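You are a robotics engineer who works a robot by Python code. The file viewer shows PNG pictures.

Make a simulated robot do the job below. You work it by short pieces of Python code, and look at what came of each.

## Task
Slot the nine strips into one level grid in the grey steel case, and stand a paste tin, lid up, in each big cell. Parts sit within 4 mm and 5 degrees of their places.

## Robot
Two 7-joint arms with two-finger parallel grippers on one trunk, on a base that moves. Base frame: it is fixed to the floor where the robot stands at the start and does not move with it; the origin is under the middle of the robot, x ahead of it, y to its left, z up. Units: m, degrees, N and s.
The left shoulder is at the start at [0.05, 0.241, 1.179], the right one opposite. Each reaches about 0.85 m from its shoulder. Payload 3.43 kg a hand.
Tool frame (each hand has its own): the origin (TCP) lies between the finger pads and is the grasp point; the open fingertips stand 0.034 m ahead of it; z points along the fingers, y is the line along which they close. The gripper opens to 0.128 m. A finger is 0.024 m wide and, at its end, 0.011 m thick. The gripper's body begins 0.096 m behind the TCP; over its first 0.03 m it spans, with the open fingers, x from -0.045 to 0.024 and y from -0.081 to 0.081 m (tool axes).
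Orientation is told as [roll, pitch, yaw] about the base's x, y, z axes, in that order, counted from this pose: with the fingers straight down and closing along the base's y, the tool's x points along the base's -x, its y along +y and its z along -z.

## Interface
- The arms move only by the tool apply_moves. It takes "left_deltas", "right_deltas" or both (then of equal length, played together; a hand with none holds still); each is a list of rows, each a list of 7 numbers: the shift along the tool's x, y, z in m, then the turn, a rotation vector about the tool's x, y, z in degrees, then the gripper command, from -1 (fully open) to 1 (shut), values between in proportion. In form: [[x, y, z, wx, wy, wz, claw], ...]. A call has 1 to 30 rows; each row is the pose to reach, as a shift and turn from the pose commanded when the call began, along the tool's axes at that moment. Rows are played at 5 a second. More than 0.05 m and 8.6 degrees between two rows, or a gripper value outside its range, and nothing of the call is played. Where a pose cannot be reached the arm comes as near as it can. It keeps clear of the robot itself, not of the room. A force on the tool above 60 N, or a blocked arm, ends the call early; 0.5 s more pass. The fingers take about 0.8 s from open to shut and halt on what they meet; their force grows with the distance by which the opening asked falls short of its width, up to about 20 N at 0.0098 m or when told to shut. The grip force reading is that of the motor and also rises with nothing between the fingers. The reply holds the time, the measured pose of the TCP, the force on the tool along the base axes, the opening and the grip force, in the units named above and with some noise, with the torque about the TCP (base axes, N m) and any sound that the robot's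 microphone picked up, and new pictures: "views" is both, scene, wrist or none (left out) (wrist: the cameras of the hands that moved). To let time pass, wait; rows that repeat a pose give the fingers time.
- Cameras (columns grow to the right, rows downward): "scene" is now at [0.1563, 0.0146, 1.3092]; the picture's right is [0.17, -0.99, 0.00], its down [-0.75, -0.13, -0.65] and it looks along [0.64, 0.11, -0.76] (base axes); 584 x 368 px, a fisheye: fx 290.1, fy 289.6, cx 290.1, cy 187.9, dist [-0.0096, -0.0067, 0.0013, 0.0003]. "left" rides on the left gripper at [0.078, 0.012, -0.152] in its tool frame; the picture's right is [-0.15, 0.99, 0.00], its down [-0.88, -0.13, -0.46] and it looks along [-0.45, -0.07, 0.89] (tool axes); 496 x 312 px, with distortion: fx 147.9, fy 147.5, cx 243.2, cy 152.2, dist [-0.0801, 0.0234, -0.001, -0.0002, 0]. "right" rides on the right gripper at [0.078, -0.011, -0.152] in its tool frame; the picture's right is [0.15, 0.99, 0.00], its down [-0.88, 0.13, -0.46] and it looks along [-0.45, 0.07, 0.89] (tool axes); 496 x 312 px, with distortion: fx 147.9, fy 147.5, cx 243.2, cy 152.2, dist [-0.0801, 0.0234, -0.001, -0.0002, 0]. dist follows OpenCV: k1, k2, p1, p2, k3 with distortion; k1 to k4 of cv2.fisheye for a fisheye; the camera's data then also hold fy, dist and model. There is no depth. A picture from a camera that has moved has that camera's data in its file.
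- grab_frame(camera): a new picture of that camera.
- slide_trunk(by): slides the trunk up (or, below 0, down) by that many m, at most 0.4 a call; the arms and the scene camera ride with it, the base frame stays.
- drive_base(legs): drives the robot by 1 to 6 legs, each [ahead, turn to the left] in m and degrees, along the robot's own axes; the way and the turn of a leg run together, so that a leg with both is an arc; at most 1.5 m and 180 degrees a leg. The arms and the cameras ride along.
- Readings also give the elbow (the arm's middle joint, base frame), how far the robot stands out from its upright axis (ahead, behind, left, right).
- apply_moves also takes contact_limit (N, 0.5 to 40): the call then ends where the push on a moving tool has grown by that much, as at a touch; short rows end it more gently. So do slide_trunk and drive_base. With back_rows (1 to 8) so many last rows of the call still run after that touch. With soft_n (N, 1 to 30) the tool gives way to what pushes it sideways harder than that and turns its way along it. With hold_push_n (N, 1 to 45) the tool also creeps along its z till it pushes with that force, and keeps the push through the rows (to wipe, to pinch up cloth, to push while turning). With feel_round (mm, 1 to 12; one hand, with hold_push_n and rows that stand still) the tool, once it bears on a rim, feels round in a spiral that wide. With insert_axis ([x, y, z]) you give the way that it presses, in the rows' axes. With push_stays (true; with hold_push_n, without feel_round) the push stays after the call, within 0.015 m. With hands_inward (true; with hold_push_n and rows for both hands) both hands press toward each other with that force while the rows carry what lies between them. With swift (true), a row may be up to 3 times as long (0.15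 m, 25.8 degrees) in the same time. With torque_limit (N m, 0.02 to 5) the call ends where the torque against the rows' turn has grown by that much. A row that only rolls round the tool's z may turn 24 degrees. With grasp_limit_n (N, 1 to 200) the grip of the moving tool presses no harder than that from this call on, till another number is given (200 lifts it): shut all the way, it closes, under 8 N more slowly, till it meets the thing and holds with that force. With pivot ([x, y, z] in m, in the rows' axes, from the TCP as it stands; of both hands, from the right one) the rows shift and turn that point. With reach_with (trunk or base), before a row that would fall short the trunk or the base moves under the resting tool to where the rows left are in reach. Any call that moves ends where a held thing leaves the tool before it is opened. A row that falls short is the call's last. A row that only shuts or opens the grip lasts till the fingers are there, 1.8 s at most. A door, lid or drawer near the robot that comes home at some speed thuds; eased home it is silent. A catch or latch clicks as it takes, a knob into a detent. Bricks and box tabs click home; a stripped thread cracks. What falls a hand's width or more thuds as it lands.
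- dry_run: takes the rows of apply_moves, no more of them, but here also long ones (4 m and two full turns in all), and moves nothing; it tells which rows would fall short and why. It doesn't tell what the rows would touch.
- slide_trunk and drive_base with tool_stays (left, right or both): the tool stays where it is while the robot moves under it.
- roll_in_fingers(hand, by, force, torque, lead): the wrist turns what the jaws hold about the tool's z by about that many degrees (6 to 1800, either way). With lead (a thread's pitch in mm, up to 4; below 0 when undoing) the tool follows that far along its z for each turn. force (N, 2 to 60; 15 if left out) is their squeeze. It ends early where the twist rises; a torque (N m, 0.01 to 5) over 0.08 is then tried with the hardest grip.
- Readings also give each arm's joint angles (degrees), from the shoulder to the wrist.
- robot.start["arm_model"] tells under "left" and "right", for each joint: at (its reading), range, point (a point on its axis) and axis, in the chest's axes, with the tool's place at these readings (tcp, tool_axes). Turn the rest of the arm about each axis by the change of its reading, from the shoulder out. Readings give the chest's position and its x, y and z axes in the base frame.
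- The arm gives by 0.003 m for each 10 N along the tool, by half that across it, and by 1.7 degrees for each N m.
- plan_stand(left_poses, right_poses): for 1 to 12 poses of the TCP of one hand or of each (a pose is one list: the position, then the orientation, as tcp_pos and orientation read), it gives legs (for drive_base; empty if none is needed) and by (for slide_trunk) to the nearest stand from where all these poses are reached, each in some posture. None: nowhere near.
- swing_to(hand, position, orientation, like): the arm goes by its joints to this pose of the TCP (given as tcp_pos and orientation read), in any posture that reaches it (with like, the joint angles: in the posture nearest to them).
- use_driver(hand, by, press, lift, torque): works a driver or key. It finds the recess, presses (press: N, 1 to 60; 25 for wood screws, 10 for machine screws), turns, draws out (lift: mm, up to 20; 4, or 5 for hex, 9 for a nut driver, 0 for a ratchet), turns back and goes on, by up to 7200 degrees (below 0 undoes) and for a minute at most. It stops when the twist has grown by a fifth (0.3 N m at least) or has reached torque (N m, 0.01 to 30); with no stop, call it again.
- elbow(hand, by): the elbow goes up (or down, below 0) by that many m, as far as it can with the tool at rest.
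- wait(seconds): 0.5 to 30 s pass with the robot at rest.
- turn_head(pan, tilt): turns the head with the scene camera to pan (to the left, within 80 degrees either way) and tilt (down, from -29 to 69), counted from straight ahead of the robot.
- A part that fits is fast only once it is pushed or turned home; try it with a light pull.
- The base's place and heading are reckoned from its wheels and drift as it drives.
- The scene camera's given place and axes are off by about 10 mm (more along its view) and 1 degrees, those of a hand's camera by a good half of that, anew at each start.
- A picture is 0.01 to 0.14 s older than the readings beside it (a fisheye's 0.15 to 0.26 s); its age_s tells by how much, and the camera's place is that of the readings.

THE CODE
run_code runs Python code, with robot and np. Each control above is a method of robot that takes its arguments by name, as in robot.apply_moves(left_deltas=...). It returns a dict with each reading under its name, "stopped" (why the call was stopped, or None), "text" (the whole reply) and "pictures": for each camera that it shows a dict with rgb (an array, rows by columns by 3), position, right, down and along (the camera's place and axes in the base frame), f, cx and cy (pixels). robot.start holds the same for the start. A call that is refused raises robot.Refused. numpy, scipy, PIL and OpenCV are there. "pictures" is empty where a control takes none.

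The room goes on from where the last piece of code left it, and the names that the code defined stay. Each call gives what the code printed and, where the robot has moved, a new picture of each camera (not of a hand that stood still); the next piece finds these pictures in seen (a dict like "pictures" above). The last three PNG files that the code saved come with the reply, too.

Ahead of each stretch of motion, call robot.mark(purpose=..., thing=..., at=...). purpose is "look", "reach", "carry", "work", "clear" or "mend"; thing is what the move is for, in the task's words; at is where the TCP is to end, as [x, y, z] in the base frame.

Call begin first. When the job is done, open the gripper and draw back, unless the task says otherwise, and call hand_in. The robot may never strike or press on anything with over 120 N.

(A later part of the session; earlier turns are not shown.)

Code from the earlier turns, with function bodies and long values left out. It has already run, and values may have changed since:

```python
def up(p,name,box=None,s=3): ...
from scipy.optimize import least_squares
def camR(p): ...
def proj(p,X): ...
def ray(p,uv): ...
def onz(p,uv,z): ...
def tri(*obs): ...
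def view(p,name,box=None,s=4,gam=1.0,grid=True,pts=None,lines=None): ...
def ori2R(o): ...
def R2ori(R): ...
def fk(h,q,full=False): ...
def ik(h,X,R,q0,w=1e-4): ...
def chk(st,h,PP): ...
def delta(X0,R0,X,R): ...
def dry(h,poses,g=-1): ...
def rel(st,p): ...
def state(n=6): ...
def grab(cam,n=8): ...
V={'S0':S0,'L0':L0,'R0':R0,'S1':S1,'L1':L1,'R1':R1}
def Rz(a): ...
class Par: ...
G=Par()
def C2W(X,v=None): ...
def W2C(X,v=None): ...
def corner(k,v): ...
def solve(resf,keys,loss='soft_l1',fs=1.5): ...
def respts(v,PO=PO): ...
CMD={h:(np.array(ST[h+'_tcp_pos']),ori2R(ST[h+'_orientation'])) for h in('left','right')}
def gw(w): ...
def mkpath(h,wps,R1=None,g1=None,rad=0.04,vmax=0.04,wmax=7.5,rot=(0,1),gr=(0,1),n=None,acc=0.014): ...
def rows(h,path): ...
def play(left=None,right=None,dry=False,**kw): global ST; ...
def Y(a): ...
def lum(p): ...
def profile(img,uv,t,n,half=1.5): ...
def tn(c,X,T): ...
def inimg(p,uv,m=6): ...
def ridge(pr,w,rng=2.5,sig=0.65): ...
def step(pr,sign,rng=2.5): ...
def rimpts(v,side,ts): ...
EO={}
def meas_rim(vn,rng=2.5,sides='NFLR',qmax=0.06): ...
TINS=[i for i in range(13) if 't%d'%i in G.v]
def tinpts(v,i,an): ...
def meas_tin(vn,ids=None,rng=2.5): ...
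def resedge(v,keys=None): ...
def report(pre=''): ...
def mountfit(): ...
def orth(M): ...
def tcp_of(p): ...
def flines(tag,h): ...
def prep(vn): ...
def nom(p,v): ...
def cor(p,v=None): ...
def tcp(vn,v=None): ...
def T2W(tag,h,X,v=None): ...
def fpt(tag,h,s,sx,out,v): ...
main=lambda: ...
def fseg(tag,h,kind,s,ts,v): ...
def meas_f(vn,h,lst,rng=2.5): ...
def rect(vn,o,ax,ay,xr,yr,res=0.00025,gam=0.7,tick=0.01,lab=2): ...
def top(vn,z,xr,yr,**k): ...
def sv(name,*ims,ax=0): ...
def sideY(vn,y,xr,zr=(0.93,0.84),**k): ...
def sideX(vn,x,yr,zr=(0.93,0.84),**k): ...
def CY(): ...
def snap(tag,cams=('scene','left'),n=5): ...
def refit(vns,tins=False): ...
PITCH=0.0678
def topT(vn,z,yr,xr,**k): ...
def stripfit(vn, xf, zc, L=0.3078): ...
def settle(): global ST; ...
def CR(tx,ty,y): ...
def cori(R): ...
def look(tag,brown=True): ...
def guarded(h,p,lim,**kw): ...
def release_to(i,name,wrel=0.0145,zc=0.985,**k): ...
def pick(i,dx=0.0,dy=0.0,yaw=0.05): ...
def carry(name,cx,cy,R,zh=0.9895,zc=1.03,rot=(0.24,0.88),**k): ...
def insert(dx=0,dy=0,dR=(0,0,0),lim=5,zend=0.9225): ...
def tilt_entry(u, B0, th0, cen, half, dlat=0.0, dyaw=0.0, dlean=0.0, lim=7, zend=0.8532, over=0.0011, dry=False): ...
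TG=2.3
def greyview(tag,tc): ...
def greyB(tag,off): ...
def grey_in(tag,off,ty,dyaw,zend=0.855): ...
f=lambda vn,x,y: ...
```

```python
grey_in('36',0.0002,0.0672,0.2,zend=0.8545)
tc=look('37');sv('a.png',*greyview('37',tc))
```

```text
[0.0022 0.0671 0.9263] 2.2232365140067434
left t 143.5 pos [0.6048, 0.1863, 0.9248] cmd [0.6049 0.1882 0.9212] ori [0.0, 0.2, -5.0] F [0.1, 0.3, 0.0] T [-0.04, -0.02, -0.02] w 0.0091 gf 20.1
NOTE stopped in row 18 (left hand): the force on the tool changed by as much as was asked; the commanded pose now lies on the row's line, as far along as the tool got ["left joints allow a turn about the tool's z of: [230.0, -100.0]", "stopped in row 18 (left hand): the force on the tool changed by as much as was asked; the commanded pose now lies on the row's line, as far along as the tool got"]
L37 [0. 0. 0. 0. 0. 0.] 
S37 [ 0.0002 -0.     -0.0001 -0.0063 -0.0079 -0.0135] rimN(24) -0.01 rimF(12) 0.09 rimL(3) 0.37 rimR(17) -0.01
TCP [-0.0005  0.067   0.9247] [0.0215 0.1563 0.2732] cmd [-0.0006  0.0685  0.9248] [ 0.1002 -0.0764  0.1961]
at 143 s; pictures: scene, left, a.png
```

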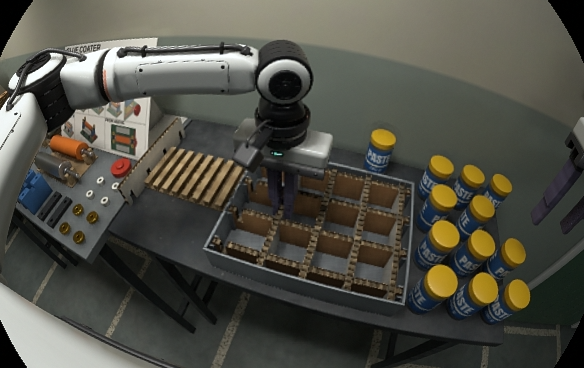

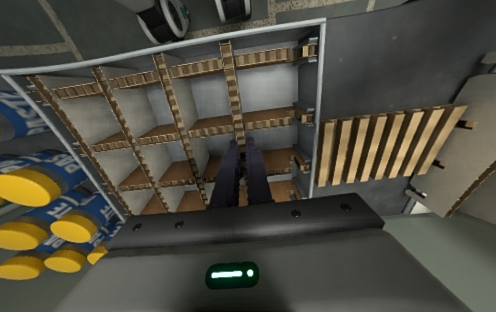

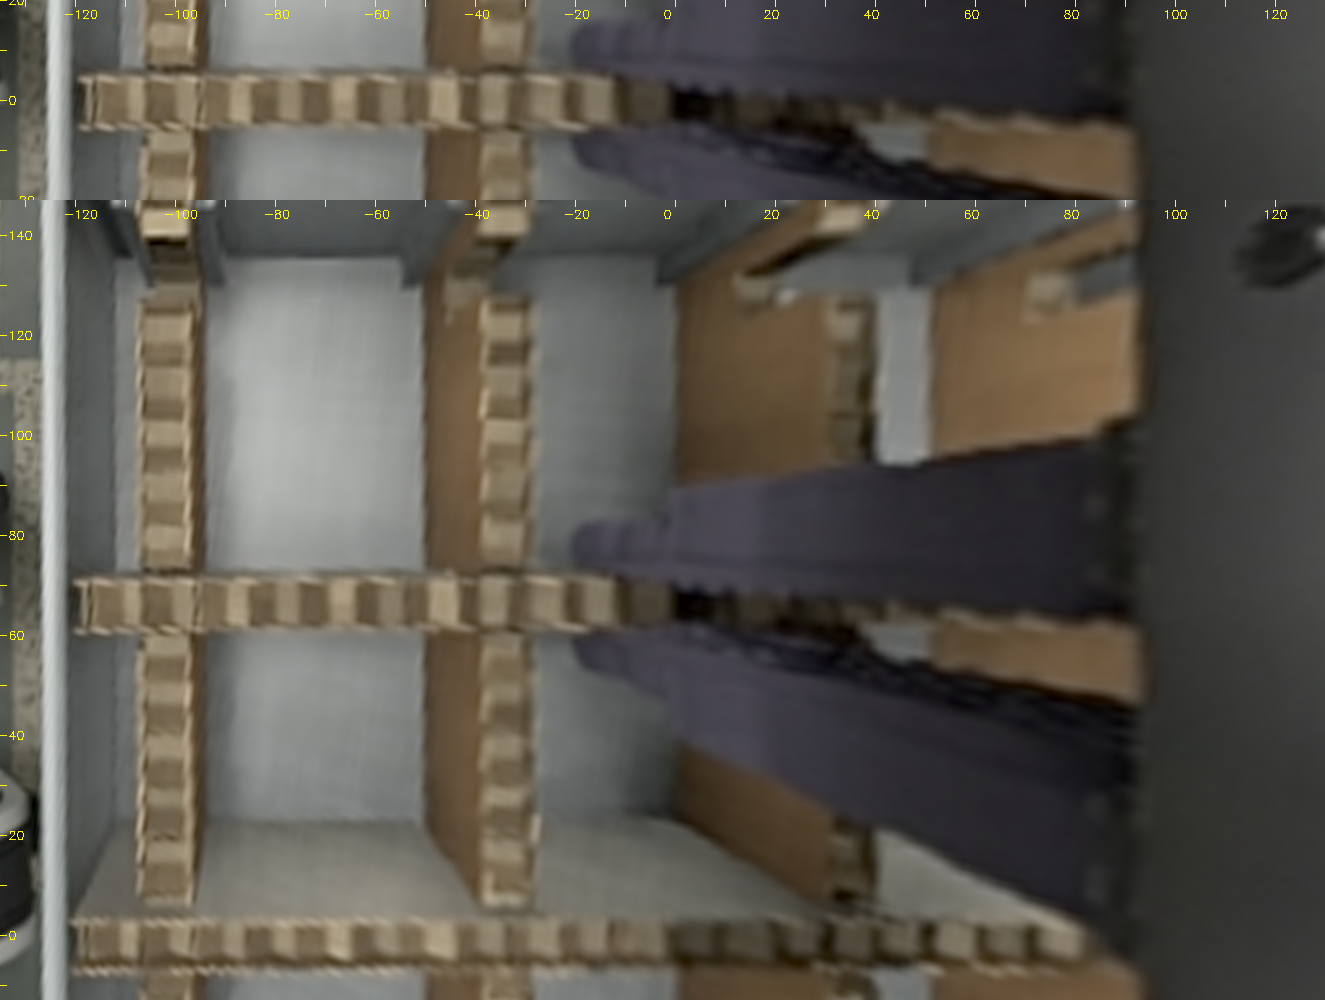

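```python
release_to(8,("fourth grey strip","fifth grey strip"),wrel=0.0155,zc=0.98)
tc=look('38')
sv('a.png',top('L38',0.916,(-0.13,0.15),(0.44,0.36),res=.0002),sideY('L38',0.0724,(-0.13,0.15),(0.93,0.85),res=.0002))
view(V['S38'],'b.png',(200,140,350,300),6,0.7)
```

```text
left t 144.2 pos [0.6048, 0.1863, 0.9248] cmd [0.6049 0.1882 0.9248] ori [0.0, 0.2, -5.0] F [0.8, -0.6, -0.6] T [0.02, -0.04, 0.01] w 0.0151 gf 0.0
NOTE None ["left joints allow a turn about the tool's z of: [230.0, -100.0]"]
14 every row is in reach
left t 147.4 pos [0.6842, 0.5091, 0.9536] cmd [0.6845 0.5112 0.955 ] ori [0.0, 0.2, -5.0] F [-0.2, -0.1, -0.5] T [0.0, 0.03, -0.01] w 0.0151 gf 0.1
NOTE None ["left joints allow a turn about the tool's z of: [180.0, -160.0]"]
L38 [ 0.      0.0003 -0.0004  0.0833  0.0036  0.0012] rimF(17) -0.01 rimL(21) -0.00
S38 [ 0.0001  0.     -0.      0.0066 -0.0131 -0.0139] rimN(24) -0.01 rimF(20) 0.08 rimL(7) -0.01 rimR(17) 0.01
TCP [0.0487 0.3953 0.9536] [0.0705 0.1136 0.2865] cmd [0.0488 0.3975 0.955 ] [ 0.1  -0.05  0.05]
at 147 s; pictures: scene, left, a.png, b.png
```

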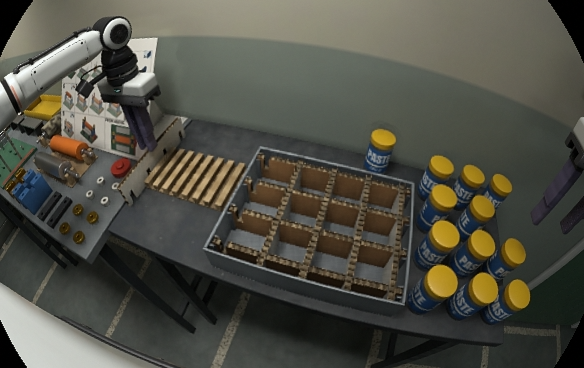

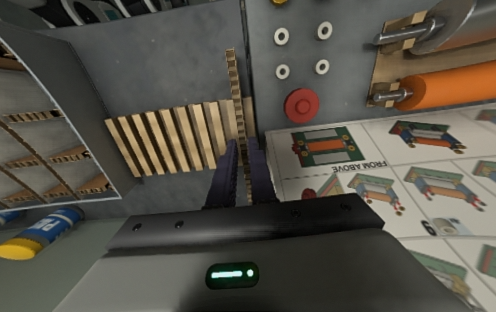

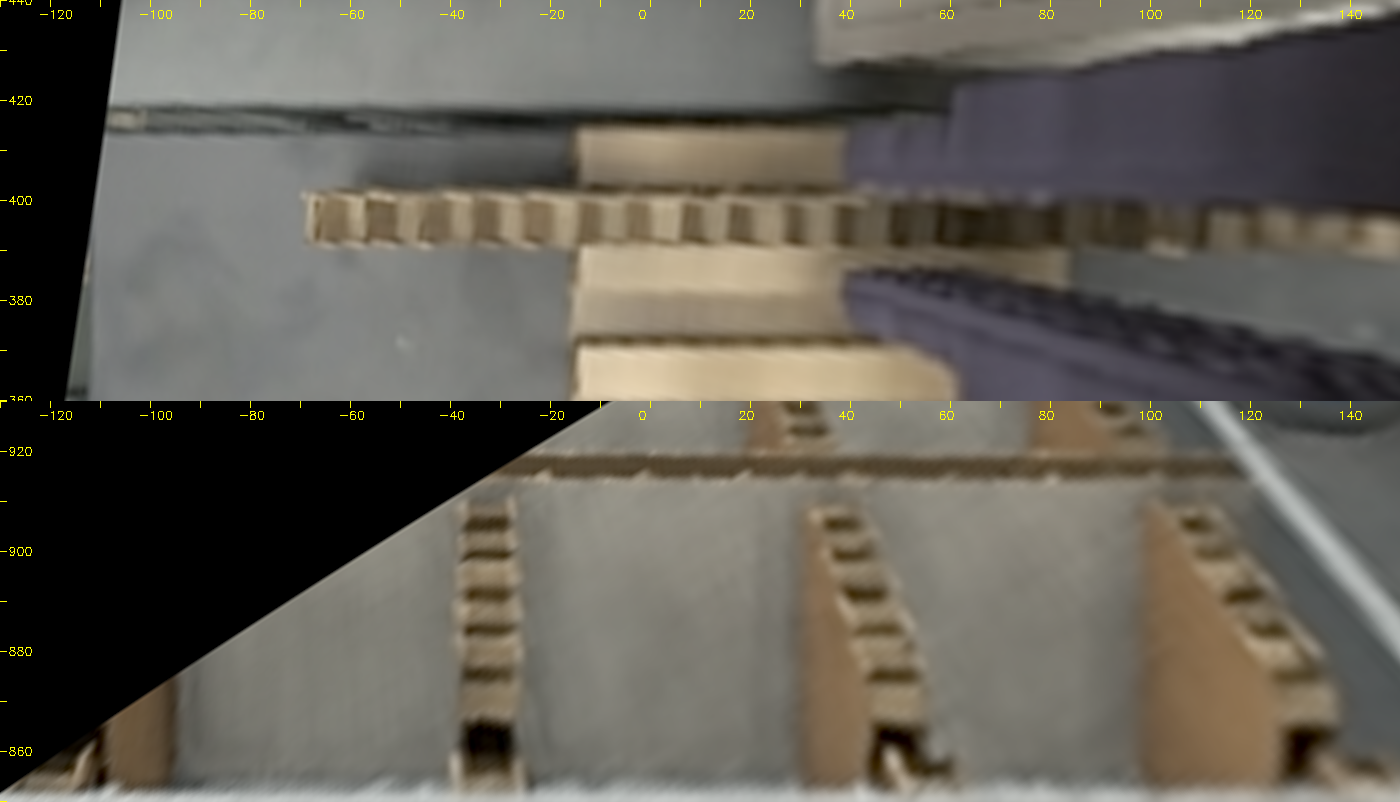

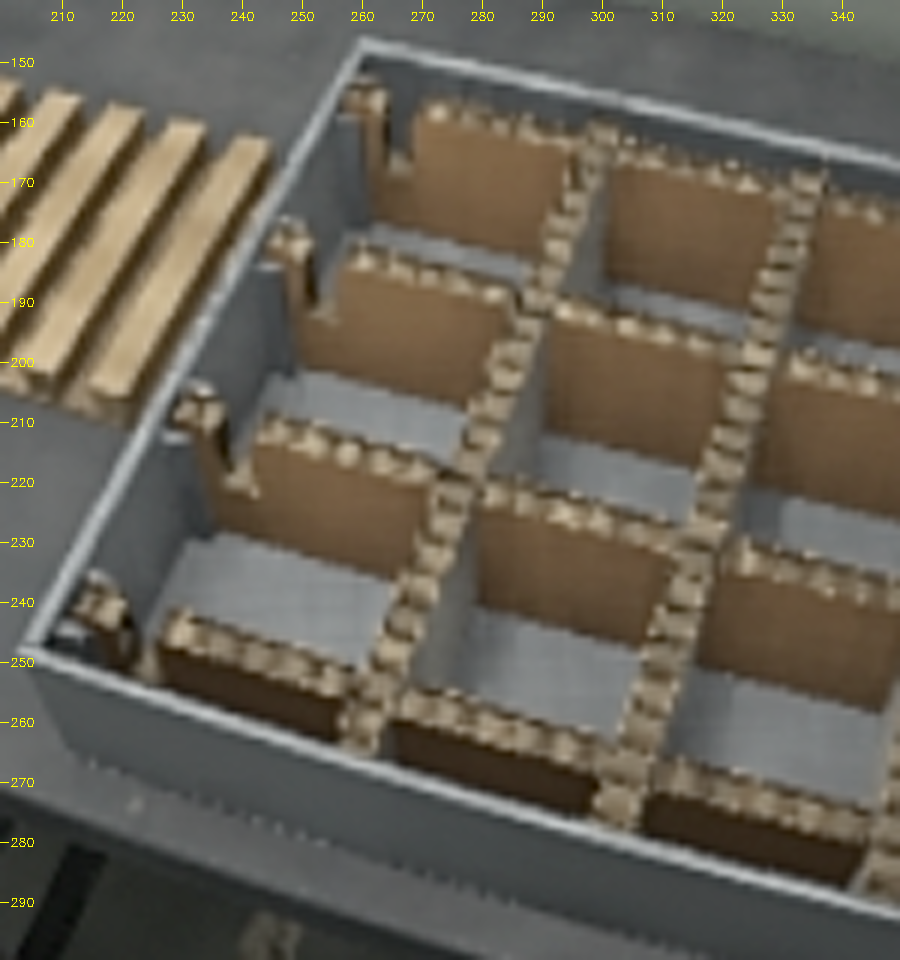

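```python
if pick(8,dx=0.0002,dy=0.0006,yaw=-0.05) and carry("fifth grey strip",-0.0010,2*PITCH+0.0006,CR(0.1,-TG,0.05),zh=0.993,rot=(0.3,0.8)):
    tc=look('39');sv('a.png',greyview('26',W2C(tcp('L26')[0]))[0],*greyview('39',tc),sideY('S39',tc[1]-0.0052,(-0.135,0.13),(0.99,0.90),res=.0002))
```

```text
left t 149.1 pos [0.6852, 0.51, 0.9253] cmd [0.6847 0.5118 0.926 ] ori [0.0, 0.1, -5.6] F [-0.2, 0.1, 0.4] T [0.02, 0.02, 0.02] w 0.0151 gf 0.0
NOTE None ["left joints allow a turn about the tool's z of: [180.0, -160.0]"]
left t 149.9 pos [0.6852, 0.5097, 0.9253] cmd [0.6847 0.5118 0.926 ] ori [0.0, 0.1, -5.7] F [-0.5, -0.8, 0.3] T [-0.01, -0.02, -0.06] w 0.0092 gf 19.9
NOTE None ["left joints allow a turn about the tool's z of: [180.0, -160.0]"]
grip at [0.0497 0.396  0.9253] [ 0.0007  0.1    -0.3997]
18 every row is in reach
left t 153.7 pos [0.6115, 0.255, 0.9925] cmd [0.6108 0.2556 0.993 ] ori [0.2, -2.1, -5.2] F [0.5, 0.3, -0.2] T [-0.06, -0.01, 0.02] w 0.0091 gf 19.8
NOTE None ["left joints allow a turn about the tool's z of: [230.0, -110.0]"]
L39 [-0.0003 -0.0002 -0.     -0.02    0.0359 -0.0694] rimN(11) 0.07 rimF(17) 0.00 rimL(9) 0.01 rimR(9) 0.07
S39 [ 0.0001 -0.0001 -0.0002 -0.0233 -0.0204 -0.0097] rimN(23) -0.02 rimF(20) -0.07 rimL(4) 2.09 rimR(16) -0.11
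TCP [-0.0011  0.1352  0.9924] [ 0.2361 -2.1001  0.0005] cmd [-0.001   0.1362  0.993 ] [ 0.1  -2.3   0.05]
at 154 s; pictures: scene, left, a.png
```

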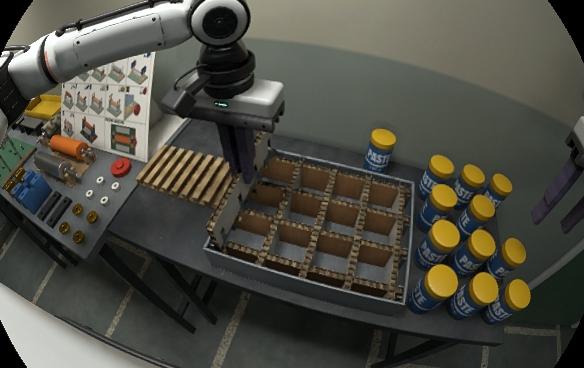

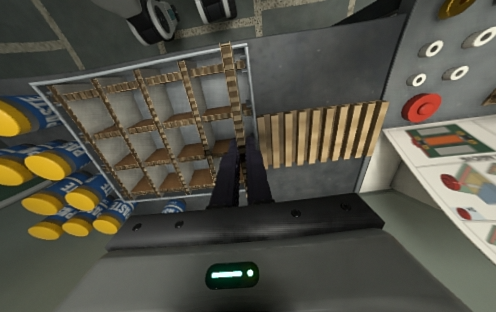

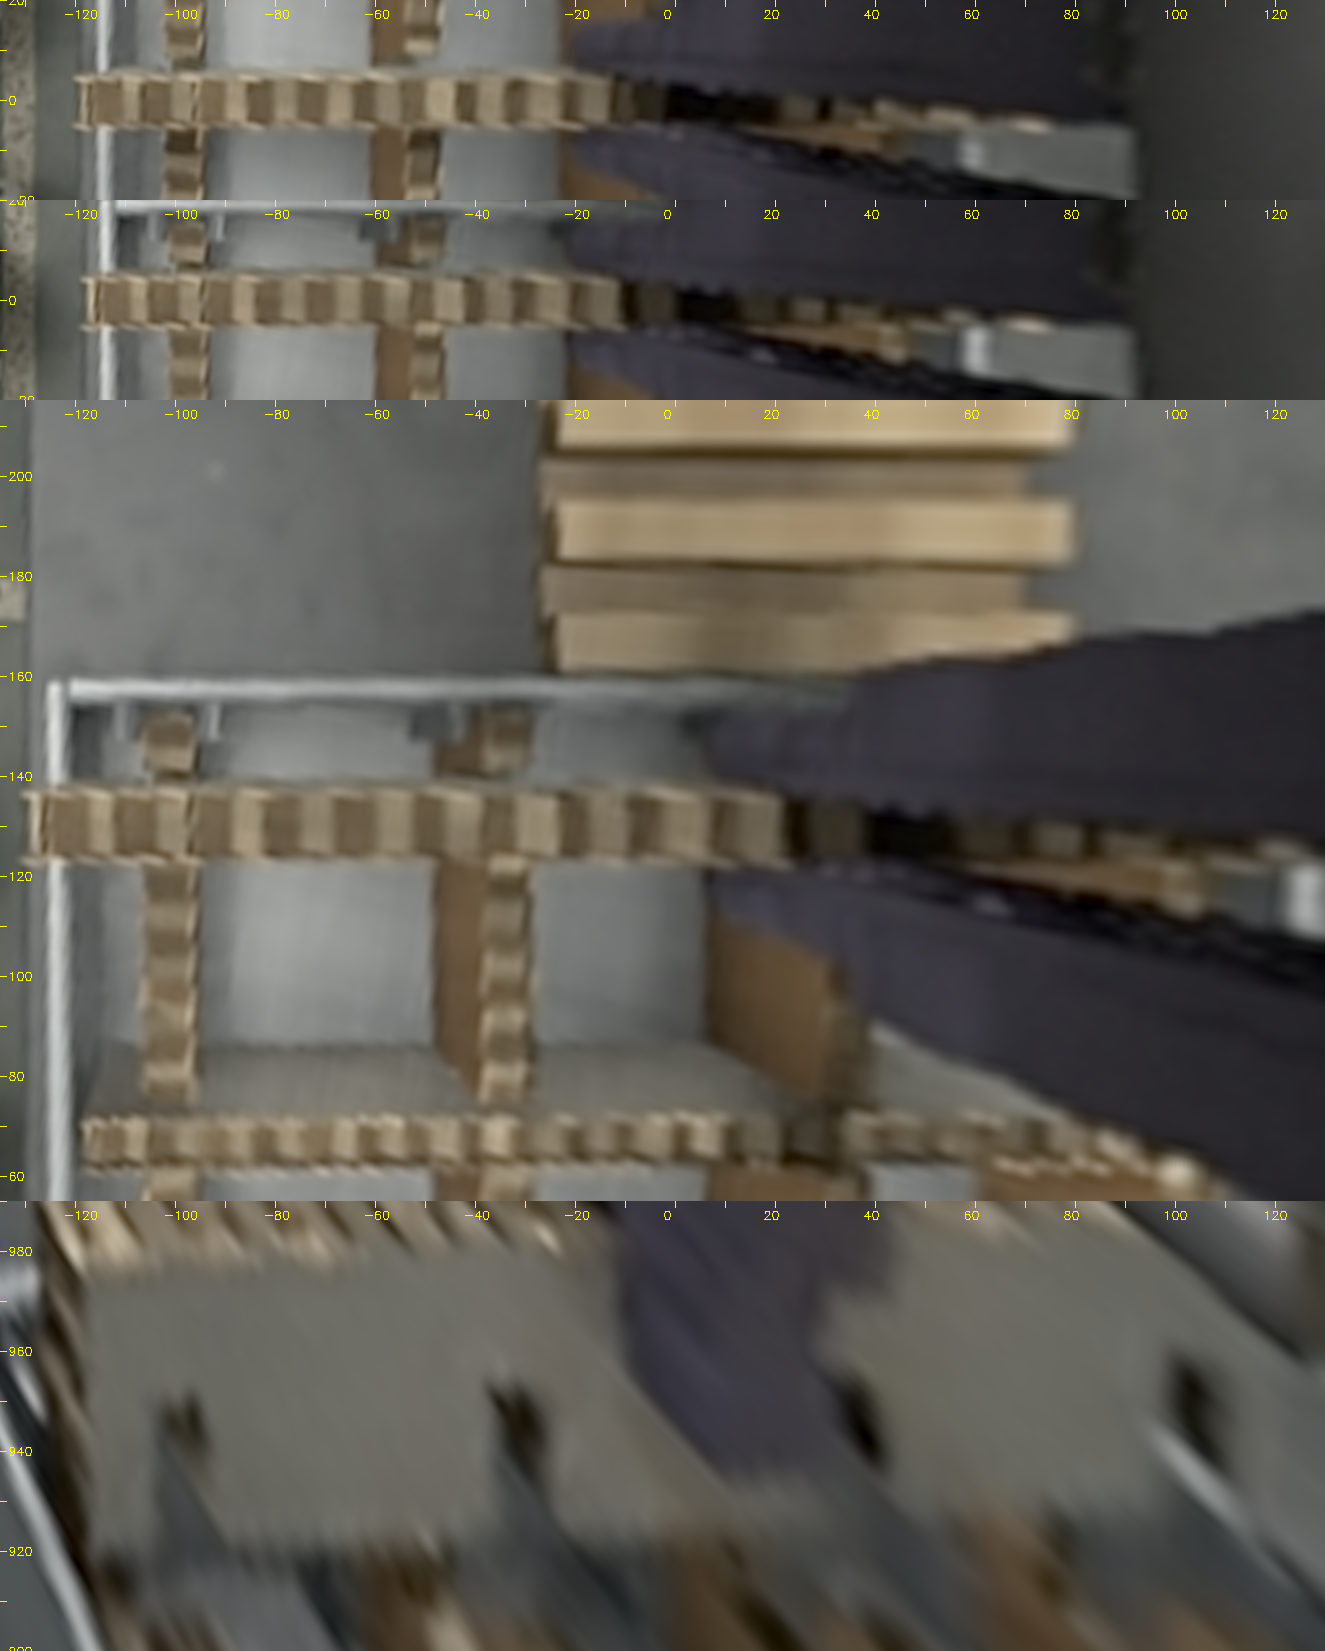

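```python
grey_in('39',0.0009,0.1352,0.0,zend=0.8545)
tc=look('40');sv('a.png',*greyview('40',tc),sideY('S40',tc[1]-0.0052,(-0.135,0.13),(0.94,0.85),res=.0002))
```

```text
[0.0023 0.1352 0.9249] 2.100060893701495
left t 157.7 pos [0.6114, 0.2544, 0.9226] cmd [0.6109 0.2556 0.9226] ori [0.0, 0.0, -5.3] F [1.0, 0.8, 3.8] T [0.11, 0.35, -0.03] w 0.0091 gf 20.0
NOTE None ["left joints allow a turn about the tool's z of: [230.0, -110.0]"]
L40 [ 0.      0.      0.      0.0039 -0.0004  0.0012] rimL(6) 0.00
S40 [ 0.      0.      0.      0.0027 -0.0063 -0.0052] rimN(24) -0.01 rimF(17) 0.00 rimL(3) -0.01 rimR(16) -0.02
TCP [-0.0002  0.1356  0.9226] [ 0.0348 -0.0087 -0.0263] cmd [-0.0008  0.1362  0.9226] [ 0.0999 -0.1999  0.0463]
at 158 s; pictures: scene, left, a.png
```

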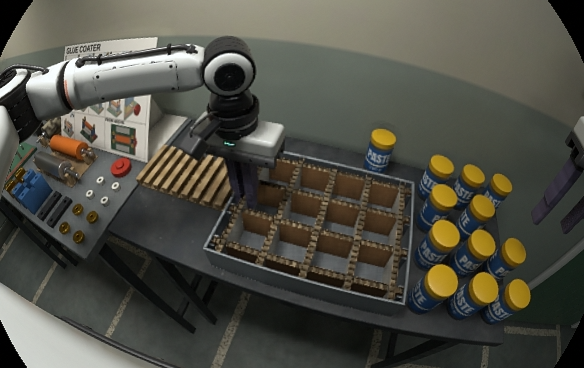

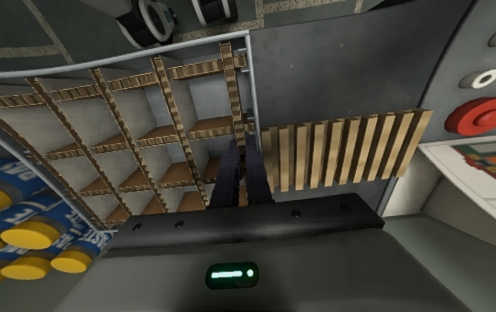

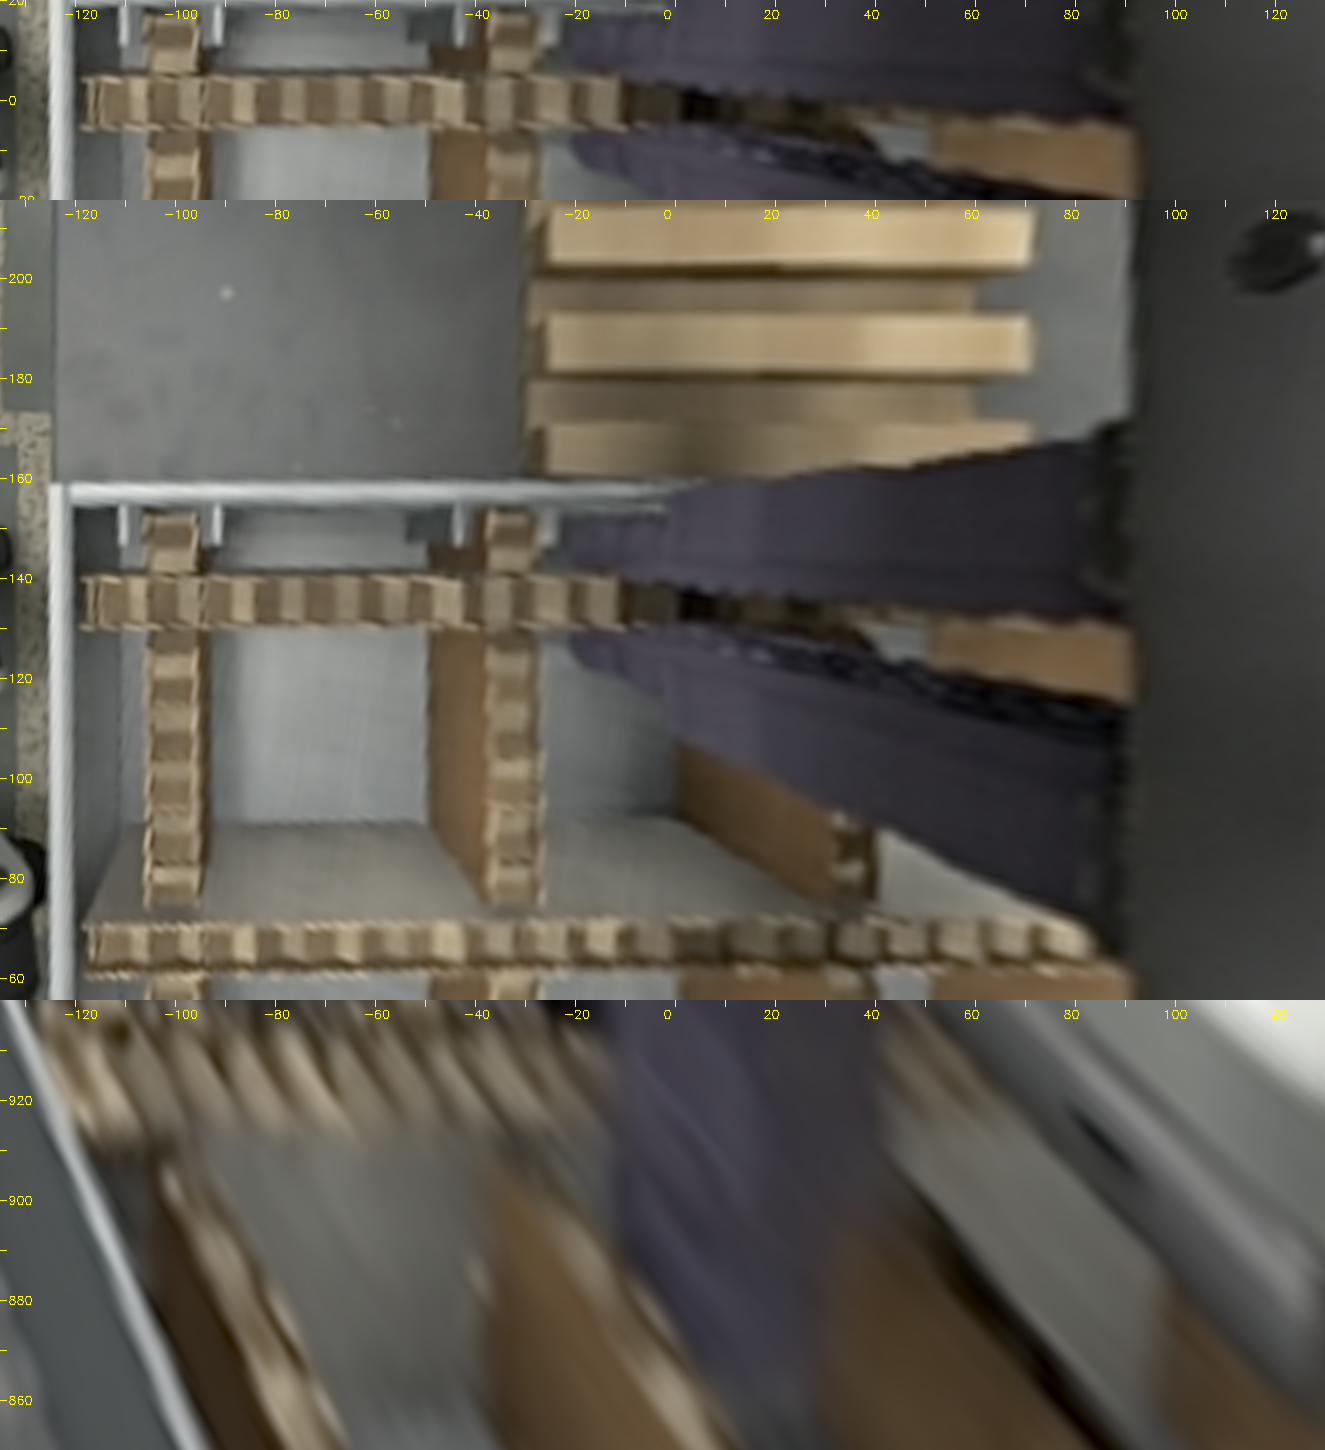

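```python
for i in TINS: print(i,W2C(np.r_[G.v['t%d'%i],G.v['tinz']]))
print('back edge',W2C(onz(cor(V['L5']),[(318.5,5),(314.5,80),(311,150)],0.852)),W2C(onz(cor(V['S38']),[(200,120),(400,162.5)],0.852)))
c=W2C(np.r_[G.v['t12'],0])
sv('a.png',sideX('S1',c[0],(c[1]+.05,c[1]-.05),(0.975,0.84),res=.00015,tick=.005),sideY('L5',c[1],(c[0]-.05,c[0]+.07),(0.975,0.84),res=.00015,tick=.005),ax=1)
t=W2C(tcp('L20')[0]);sv('b.png',sideX('S11',0.1018,(0.16,-0.12),(1.28,0.93),res=.0004))
```

```text
0 [-0.0862 -0.207   0.9448]
1 [-0.0844 -0.2871  0.9448]
2 [-0.0849 -0.3631  0.9448]
3 [ 0.     -0.2115  0.9448]
4 [-0.0005 -0.2876  0.9448]
5 [-0.001  -0.3636  0.9448]
6 [ 0.0841 -0.2119  0.9448]
7 [ 0.0848 -0.2991  0.9448]
9 [ 0.1679 -0.2124  0.9448]
10 [ 0.1675 -0.2883  0.9448]
11 [ 0.167  -0.3644  0.9448]
12 [ 0.206  -0.0832  0.9448]
back edge [[ 0.2455  0.1734  0.852 ]
 [ 0.2449  0.0647  0.852 ]
 [ 0.2465 -0.0815  0.852 ]] [[ 0.2459  0.3902  0.852 ]
 [ 0.2466 -0.1447  0.852 ]]
at 158 s; pictures: a.png, b.png
```

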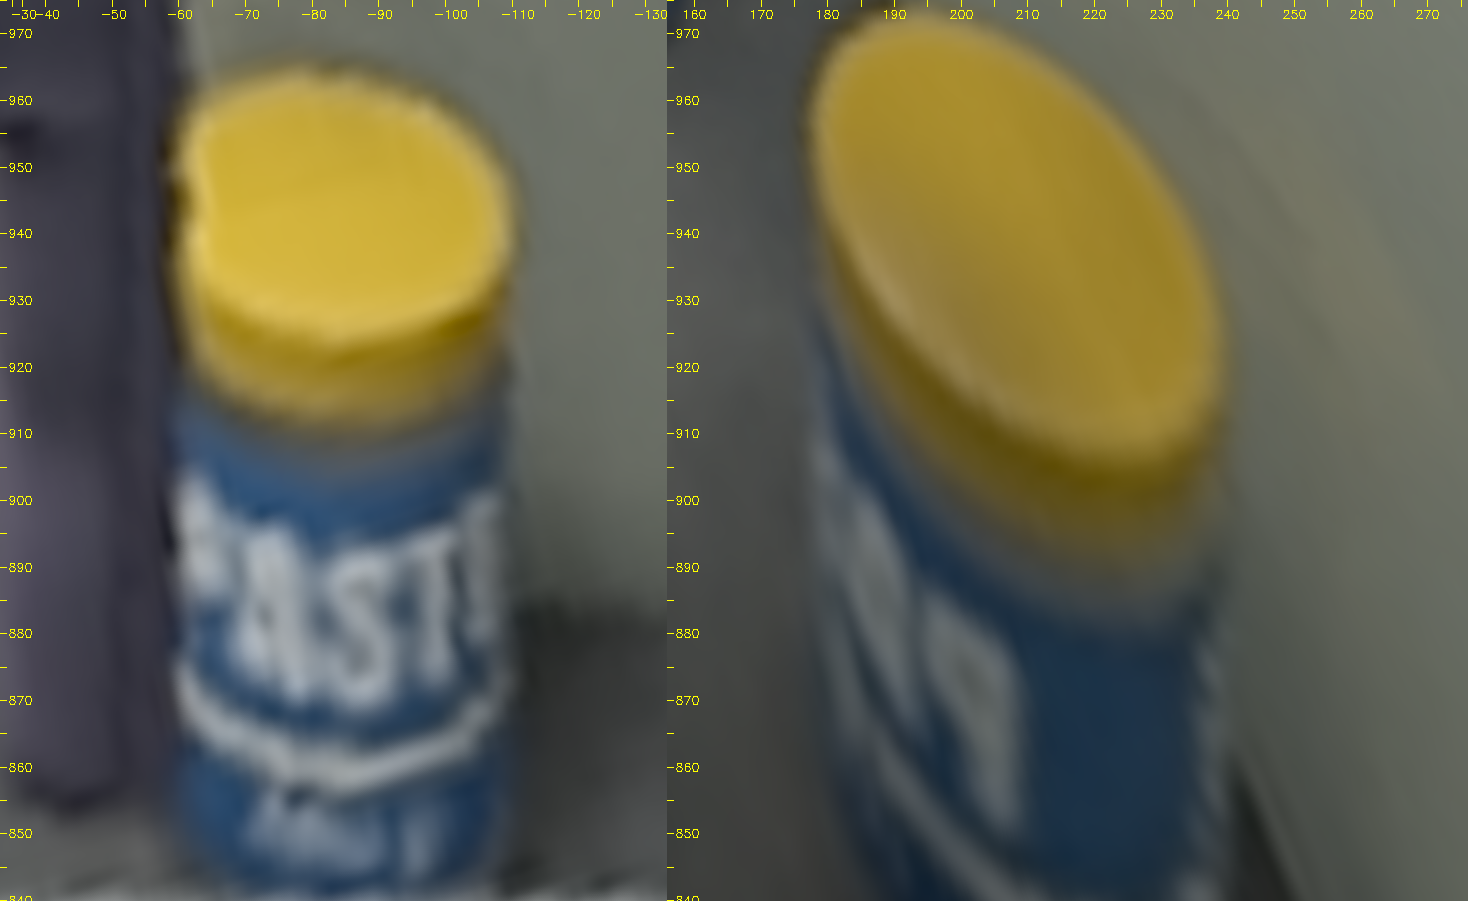

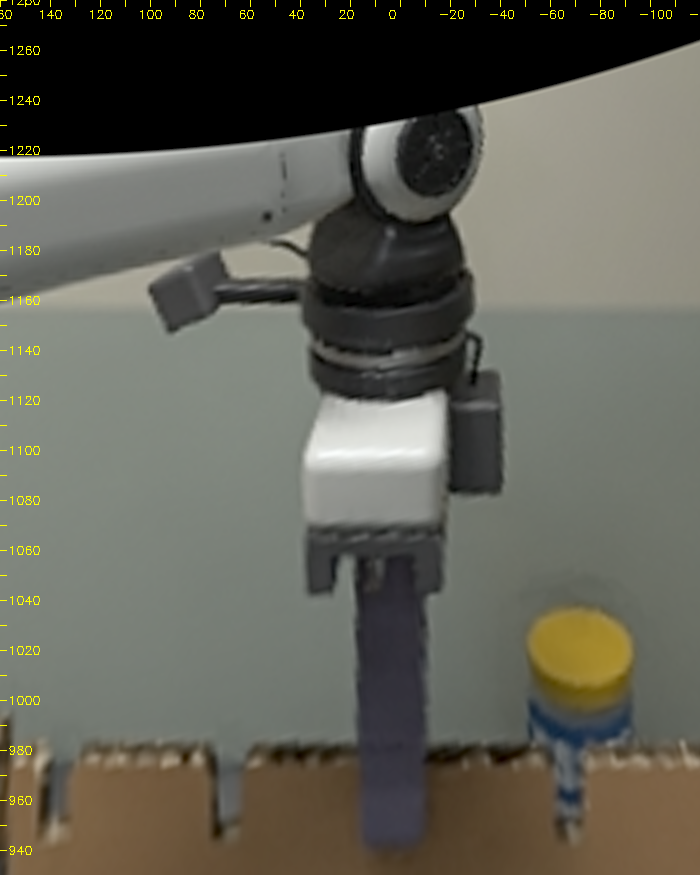

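```python
X0=CMD['left'][0]
robot.mark(purpose="clear",thing="fifth grey strip",at=[float(v) for v in C2W([0.0,0.34,1.03])])
play([(*CMD['left'],gw(0.0142))])
pl=mkpath('left',[[X0[0],X0[1],1.0],C2W([0.0,0.34,1.03])],CR(0,0,0),gw(0.04),rad=0.035,gr=(0.3,1),vmax=0.035,acc=0.008)
def TP(i,z): return np.r_[G.v['t%d'%i],z]
pr=mkpath('right',[TP(6,1.03),TP(6,1.0)],CR(0,0,-45),gw(0.066),rad=0.03,rot=(0,.85),n=len(pl))
print(len(pl),play(pl,pr,dry=True))
robot.mark(purpose="reach",thing="first paste tin",at=[float(v) for v in TP(6,0.957)])
play(pl,pr)
snap('41',('scene','left','right'));refit(['L41','S41'])
view(cor(V['R41']),'a.png',(130,40,360,220),6,0.7,pts=np.vstack([tinpts(G.v,i,np.arange(16)*np.pi/8) for i in TINS]),lines=flines('41','right'))
sv('b.png',top('L41',0.914,(-0.135,0.135),(0.17,-0.17),res=.0004),top('S41',0.914,(-0.135,0.135),(0.17,-0.17),res=.0004),ax=1)
```

```text
left t 158.5 pos [0.6128, 0.2556, 0.9224] cmd [0.6109 0.2556 0.9226] ori [0.0, 0.0, -5.3] F [0.7, 0.3, 0.3] T [0.01, -0.03, 0.02] w 0.014 gf 0.0
NOTE None ["left joints allow a turn about the tool's z of: [230.0, -110.0]"]
11 every row is in reach
left t 161.3 pos [0.6308, 0.4571, 1.03] cmd [0.6306 0.4585 1.03  ] ori [-0.2, 0.0, -5.4] F [0.7, 0.0, -0.9] T [0.01, -0.01, 0.01] w 0.039 gf 0.0
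right t 161.3 pos [0.6646, -0.0995, 0.9996] cmd [ 0.6633 -0.0988  1.    ] ori [-0.3, 0.2, -50.7] F [-0.7, 0.8, -0.7] T [-0.01, 0.02, 0.02] w 0.0659 gf 0.1
NOTE None ["left joints allow a turn about the tool's z of: [200.0, -140.0]", "right joints allow a turn about the tool's z of: [250.0, -90.0]"]
L41 [-0.0001  0.0006 -0.0001  0.0113  0.0125 -0.0118] rimN(13) -0.01 rimF(23) -0.00 rimL(24) -0.11 rimR(10) 0.19
S41 [ 0.     -0.0001  0.     -0.0241 -0.0219 -0.0207] rimN(23) -0.01 rimF(21) -0.01 rimL(6) -0.01 rimR(15) 0.01
at 161 s; pictures: scene, right, left, a.png, b.png
```

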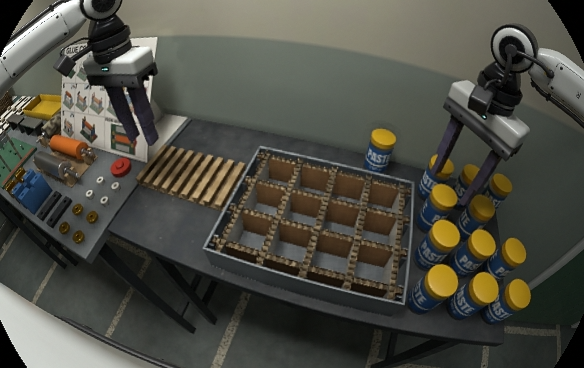

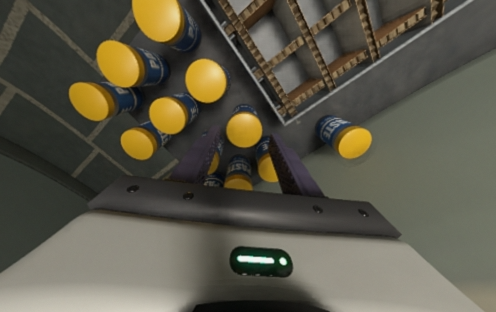

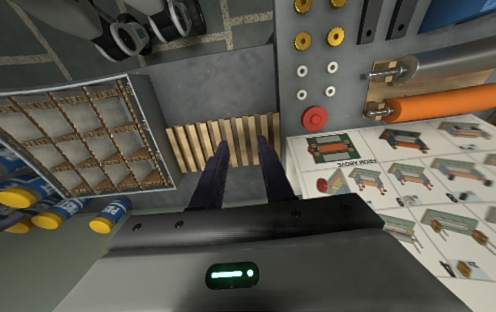

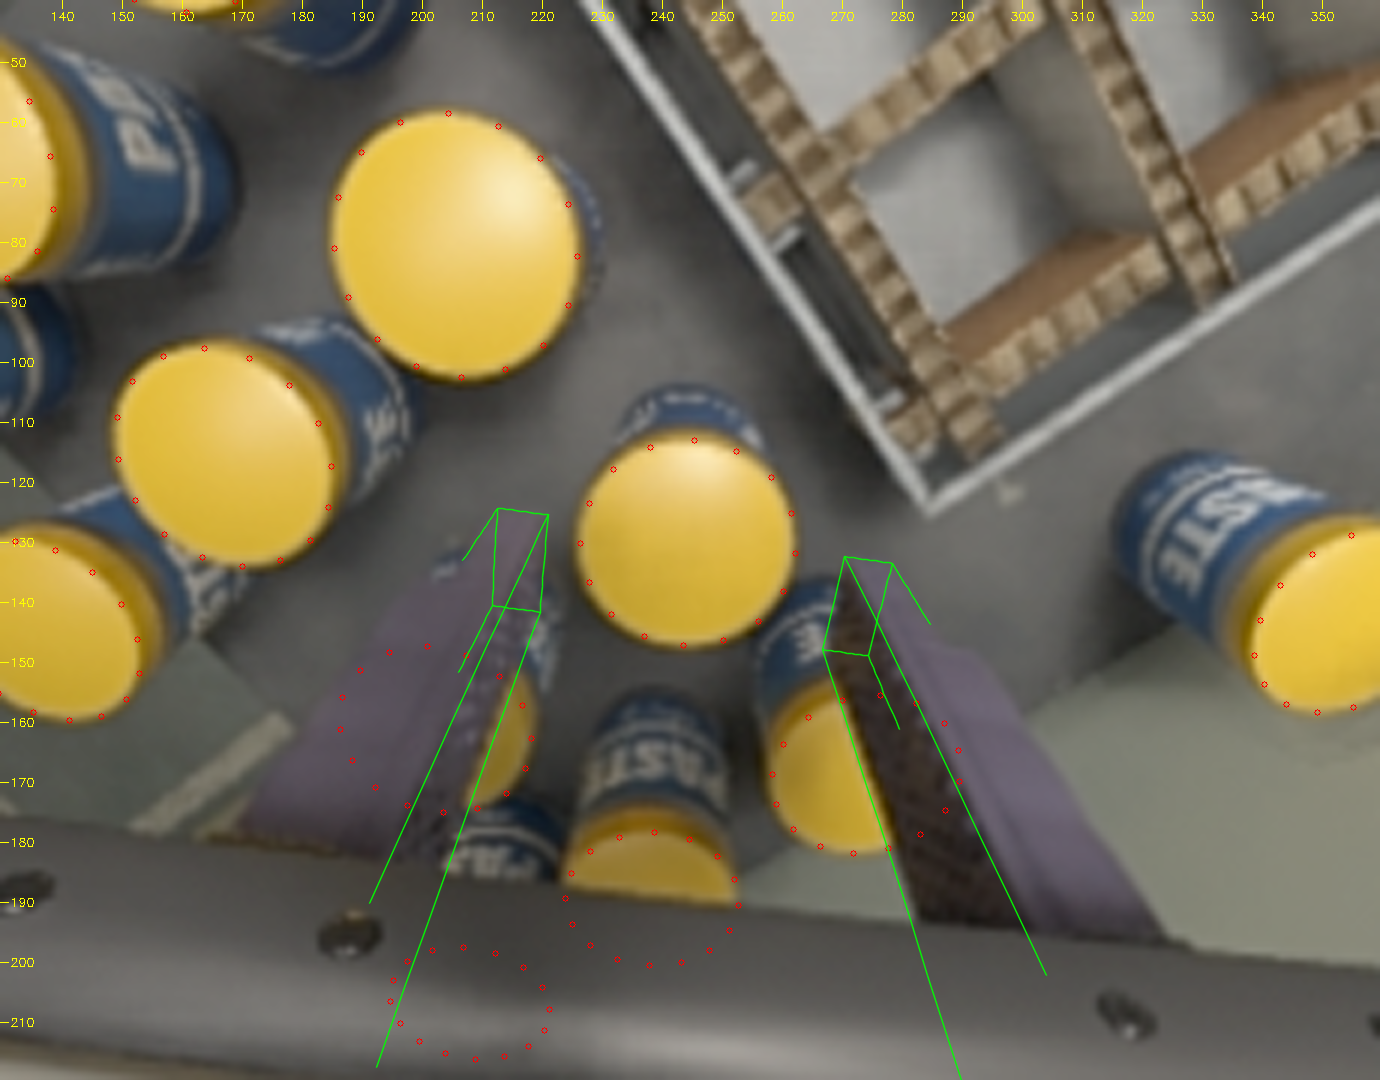

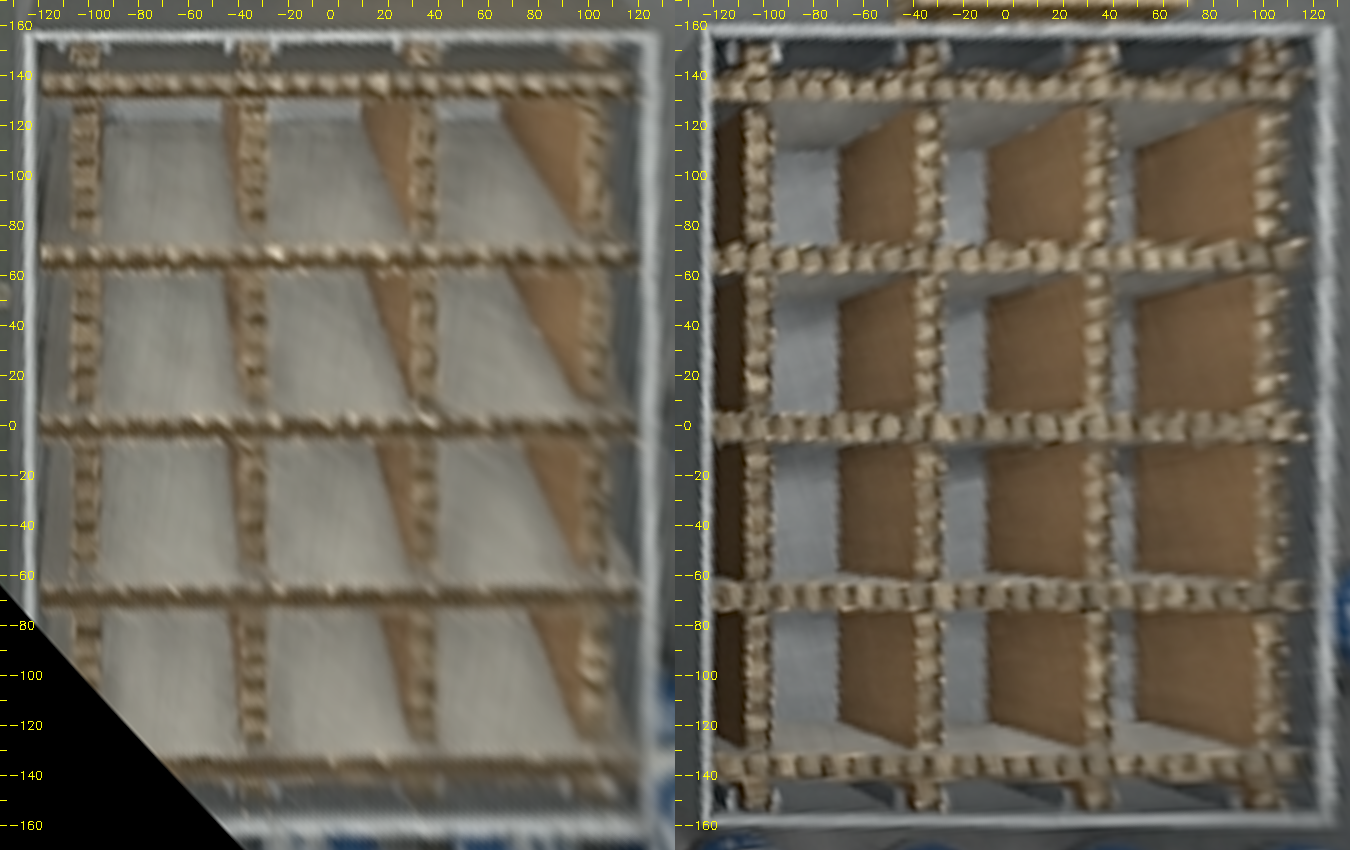

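```python
def rfit(vn,ids):
    for it in range(2):
        meas_rim(vn)
        if ids: meas_tin(vn,ids)
        ks=[k for k in EO if k[0]==vn]
        if ks: solve(lambda v:resedge(v,ks),['n'+vn],fs=1.)
    t,R=tcp(vn);print(vn,G.v['n'+vn],'TCP',W2C(t),cori(R),'cmd',W2C(CMD['right'][0]),' '.join('%s(%d) %.2f'%(k[1],len(EO[k][1]),np.median(resedge(G.v,[k]))*EO[k][3]) for k in ks));return t,R
rfit('R41',[3,4,5,6,12,0,1,2])
ZT=0.957
def line(h,X1,R,g,fr): 
    X0=CMD[h][0];return [(X0+(np.array(X1)-X0)*f,R,g) for f in fr]
play(right=mkpath('right',[TP(6,ZT)],vmax=0.02,acc=0.006))
play(right=[(*CMD['right'],1.0)])
snap('42',('right',));t,R=rfit('R42',[3,4,12,0])
def lidfit(vn,z0=0.012,r0=None):
    # centre of the held lid in the tool frame, from its outline
    p=V[vn];c=cor(p);t,R=tcp(vn);im=p['rgbf'];x=np.array([0,0,z0]);r=r0 or G.v['tinr'][0]
    an=np.radians(np.r_[-65:66:10,150:211:10]);f=lambda x,an:t+(np.stack([x[0]+r*np.cos(an),x[1]+r*np.sin(an),x[2]+0*an],1))@R.T
    for it in range(3):
        A=[];U=[];N=[];cu=proj(c,t+R@x)[0]
        for a,X in zip(an,f(x,an)):
            uv,tt,n=tn(c,X,R@np.array([-np.sin(a),np.cos(a),0]))
            if n@(uv-cu)<0:n=-n
            s=step(profile(im[...,0],uv,tt,n,1),-1,3.5)
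            if s and s[1]>12: A.append(a);U.append(uv+n*s[0]);N.append(n)
        A,U,N=map(np.array,(A,U,N))
        s=least_squares(lambda x:np.r_[((proj(c,f(x,A))-U)*N).sum(1)/0.3,(x[2]-z0)/0.001],x,loss='soft_l1');x=s.x
    print('lid in tool',x,len(A),np.round(np.median(np.abs(s.fun))*.3,2));lidfit.pts=f(x,an);return x
x=lidfit('R42');print('lid',W2C(t+R@x),'was',W2C(TP(6,0.9448)))
view(cor(V['R42']),'a.png',(190,90,310,200),9,0.7,pts=lidfit.pts)
```

```text
R41 [0.0003 0.0002 0.0004 0.0035 0.0006 0.0563] TCP [ 0.0859 -0.2121  1.    ] [ -0.1439   0.2692 -45.3018] cmd [ 0.0841 -0.2119  1.    ] rimR(5) -0.30 tin3(16) 0.02 tin4(16) -0.00 tin5(16) -0.03 tin6(16) -0.03 tin12(16) -0.01 tin1(16) 0.09 tin2(16) 0.03
right t 162.6 pos [0.6647, -0.0989, 0.956] cmd [ 0.6633 -0.0988  0.957 ] ori [-0.3, 0.2, -50.7] F [0.1, 0.1, -0.1] T [-0.02, -0.04, 0.0] w 0.0659 gf 0.0
NOTE None ["right joints allow a turn about the tool's z of: [250.0, -90.0]"]
right t 163.6 pos [0.6647, -0.0989, 0.9559] cmd [ 0.6633 -0.0988  0.957 ] ori [-0.3, 0.2, -50.7] F [0.0, 0.1, 0.5] T [0.0, 0.03, 0.0] w 0.0514 gf 20.3
NOTE None ["right joints allow a turn about the tool's z of: [250.0, -90.0]"]
R42 [-0.0003 -0.0002 -0.     -0.0213  0.0397  0.0092] TCP [ 0.0856 -0.2133  0.9563] [ -0.1414   0.3465 -45.3158] cmd [ 0.0841 -0.2119  0.957 ] tin3(16) 0.03 tin4(16) -0.00 tin12(16) -0.01
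lid in tool [ 0.0022 -0.0002  0.0111] 21 0.07
lid [ 0.0839 -0.2119  0.9452] was [ 0.0841 -0.2119  0.9448]
at 164 s; pictures: scene, right, a.png
```

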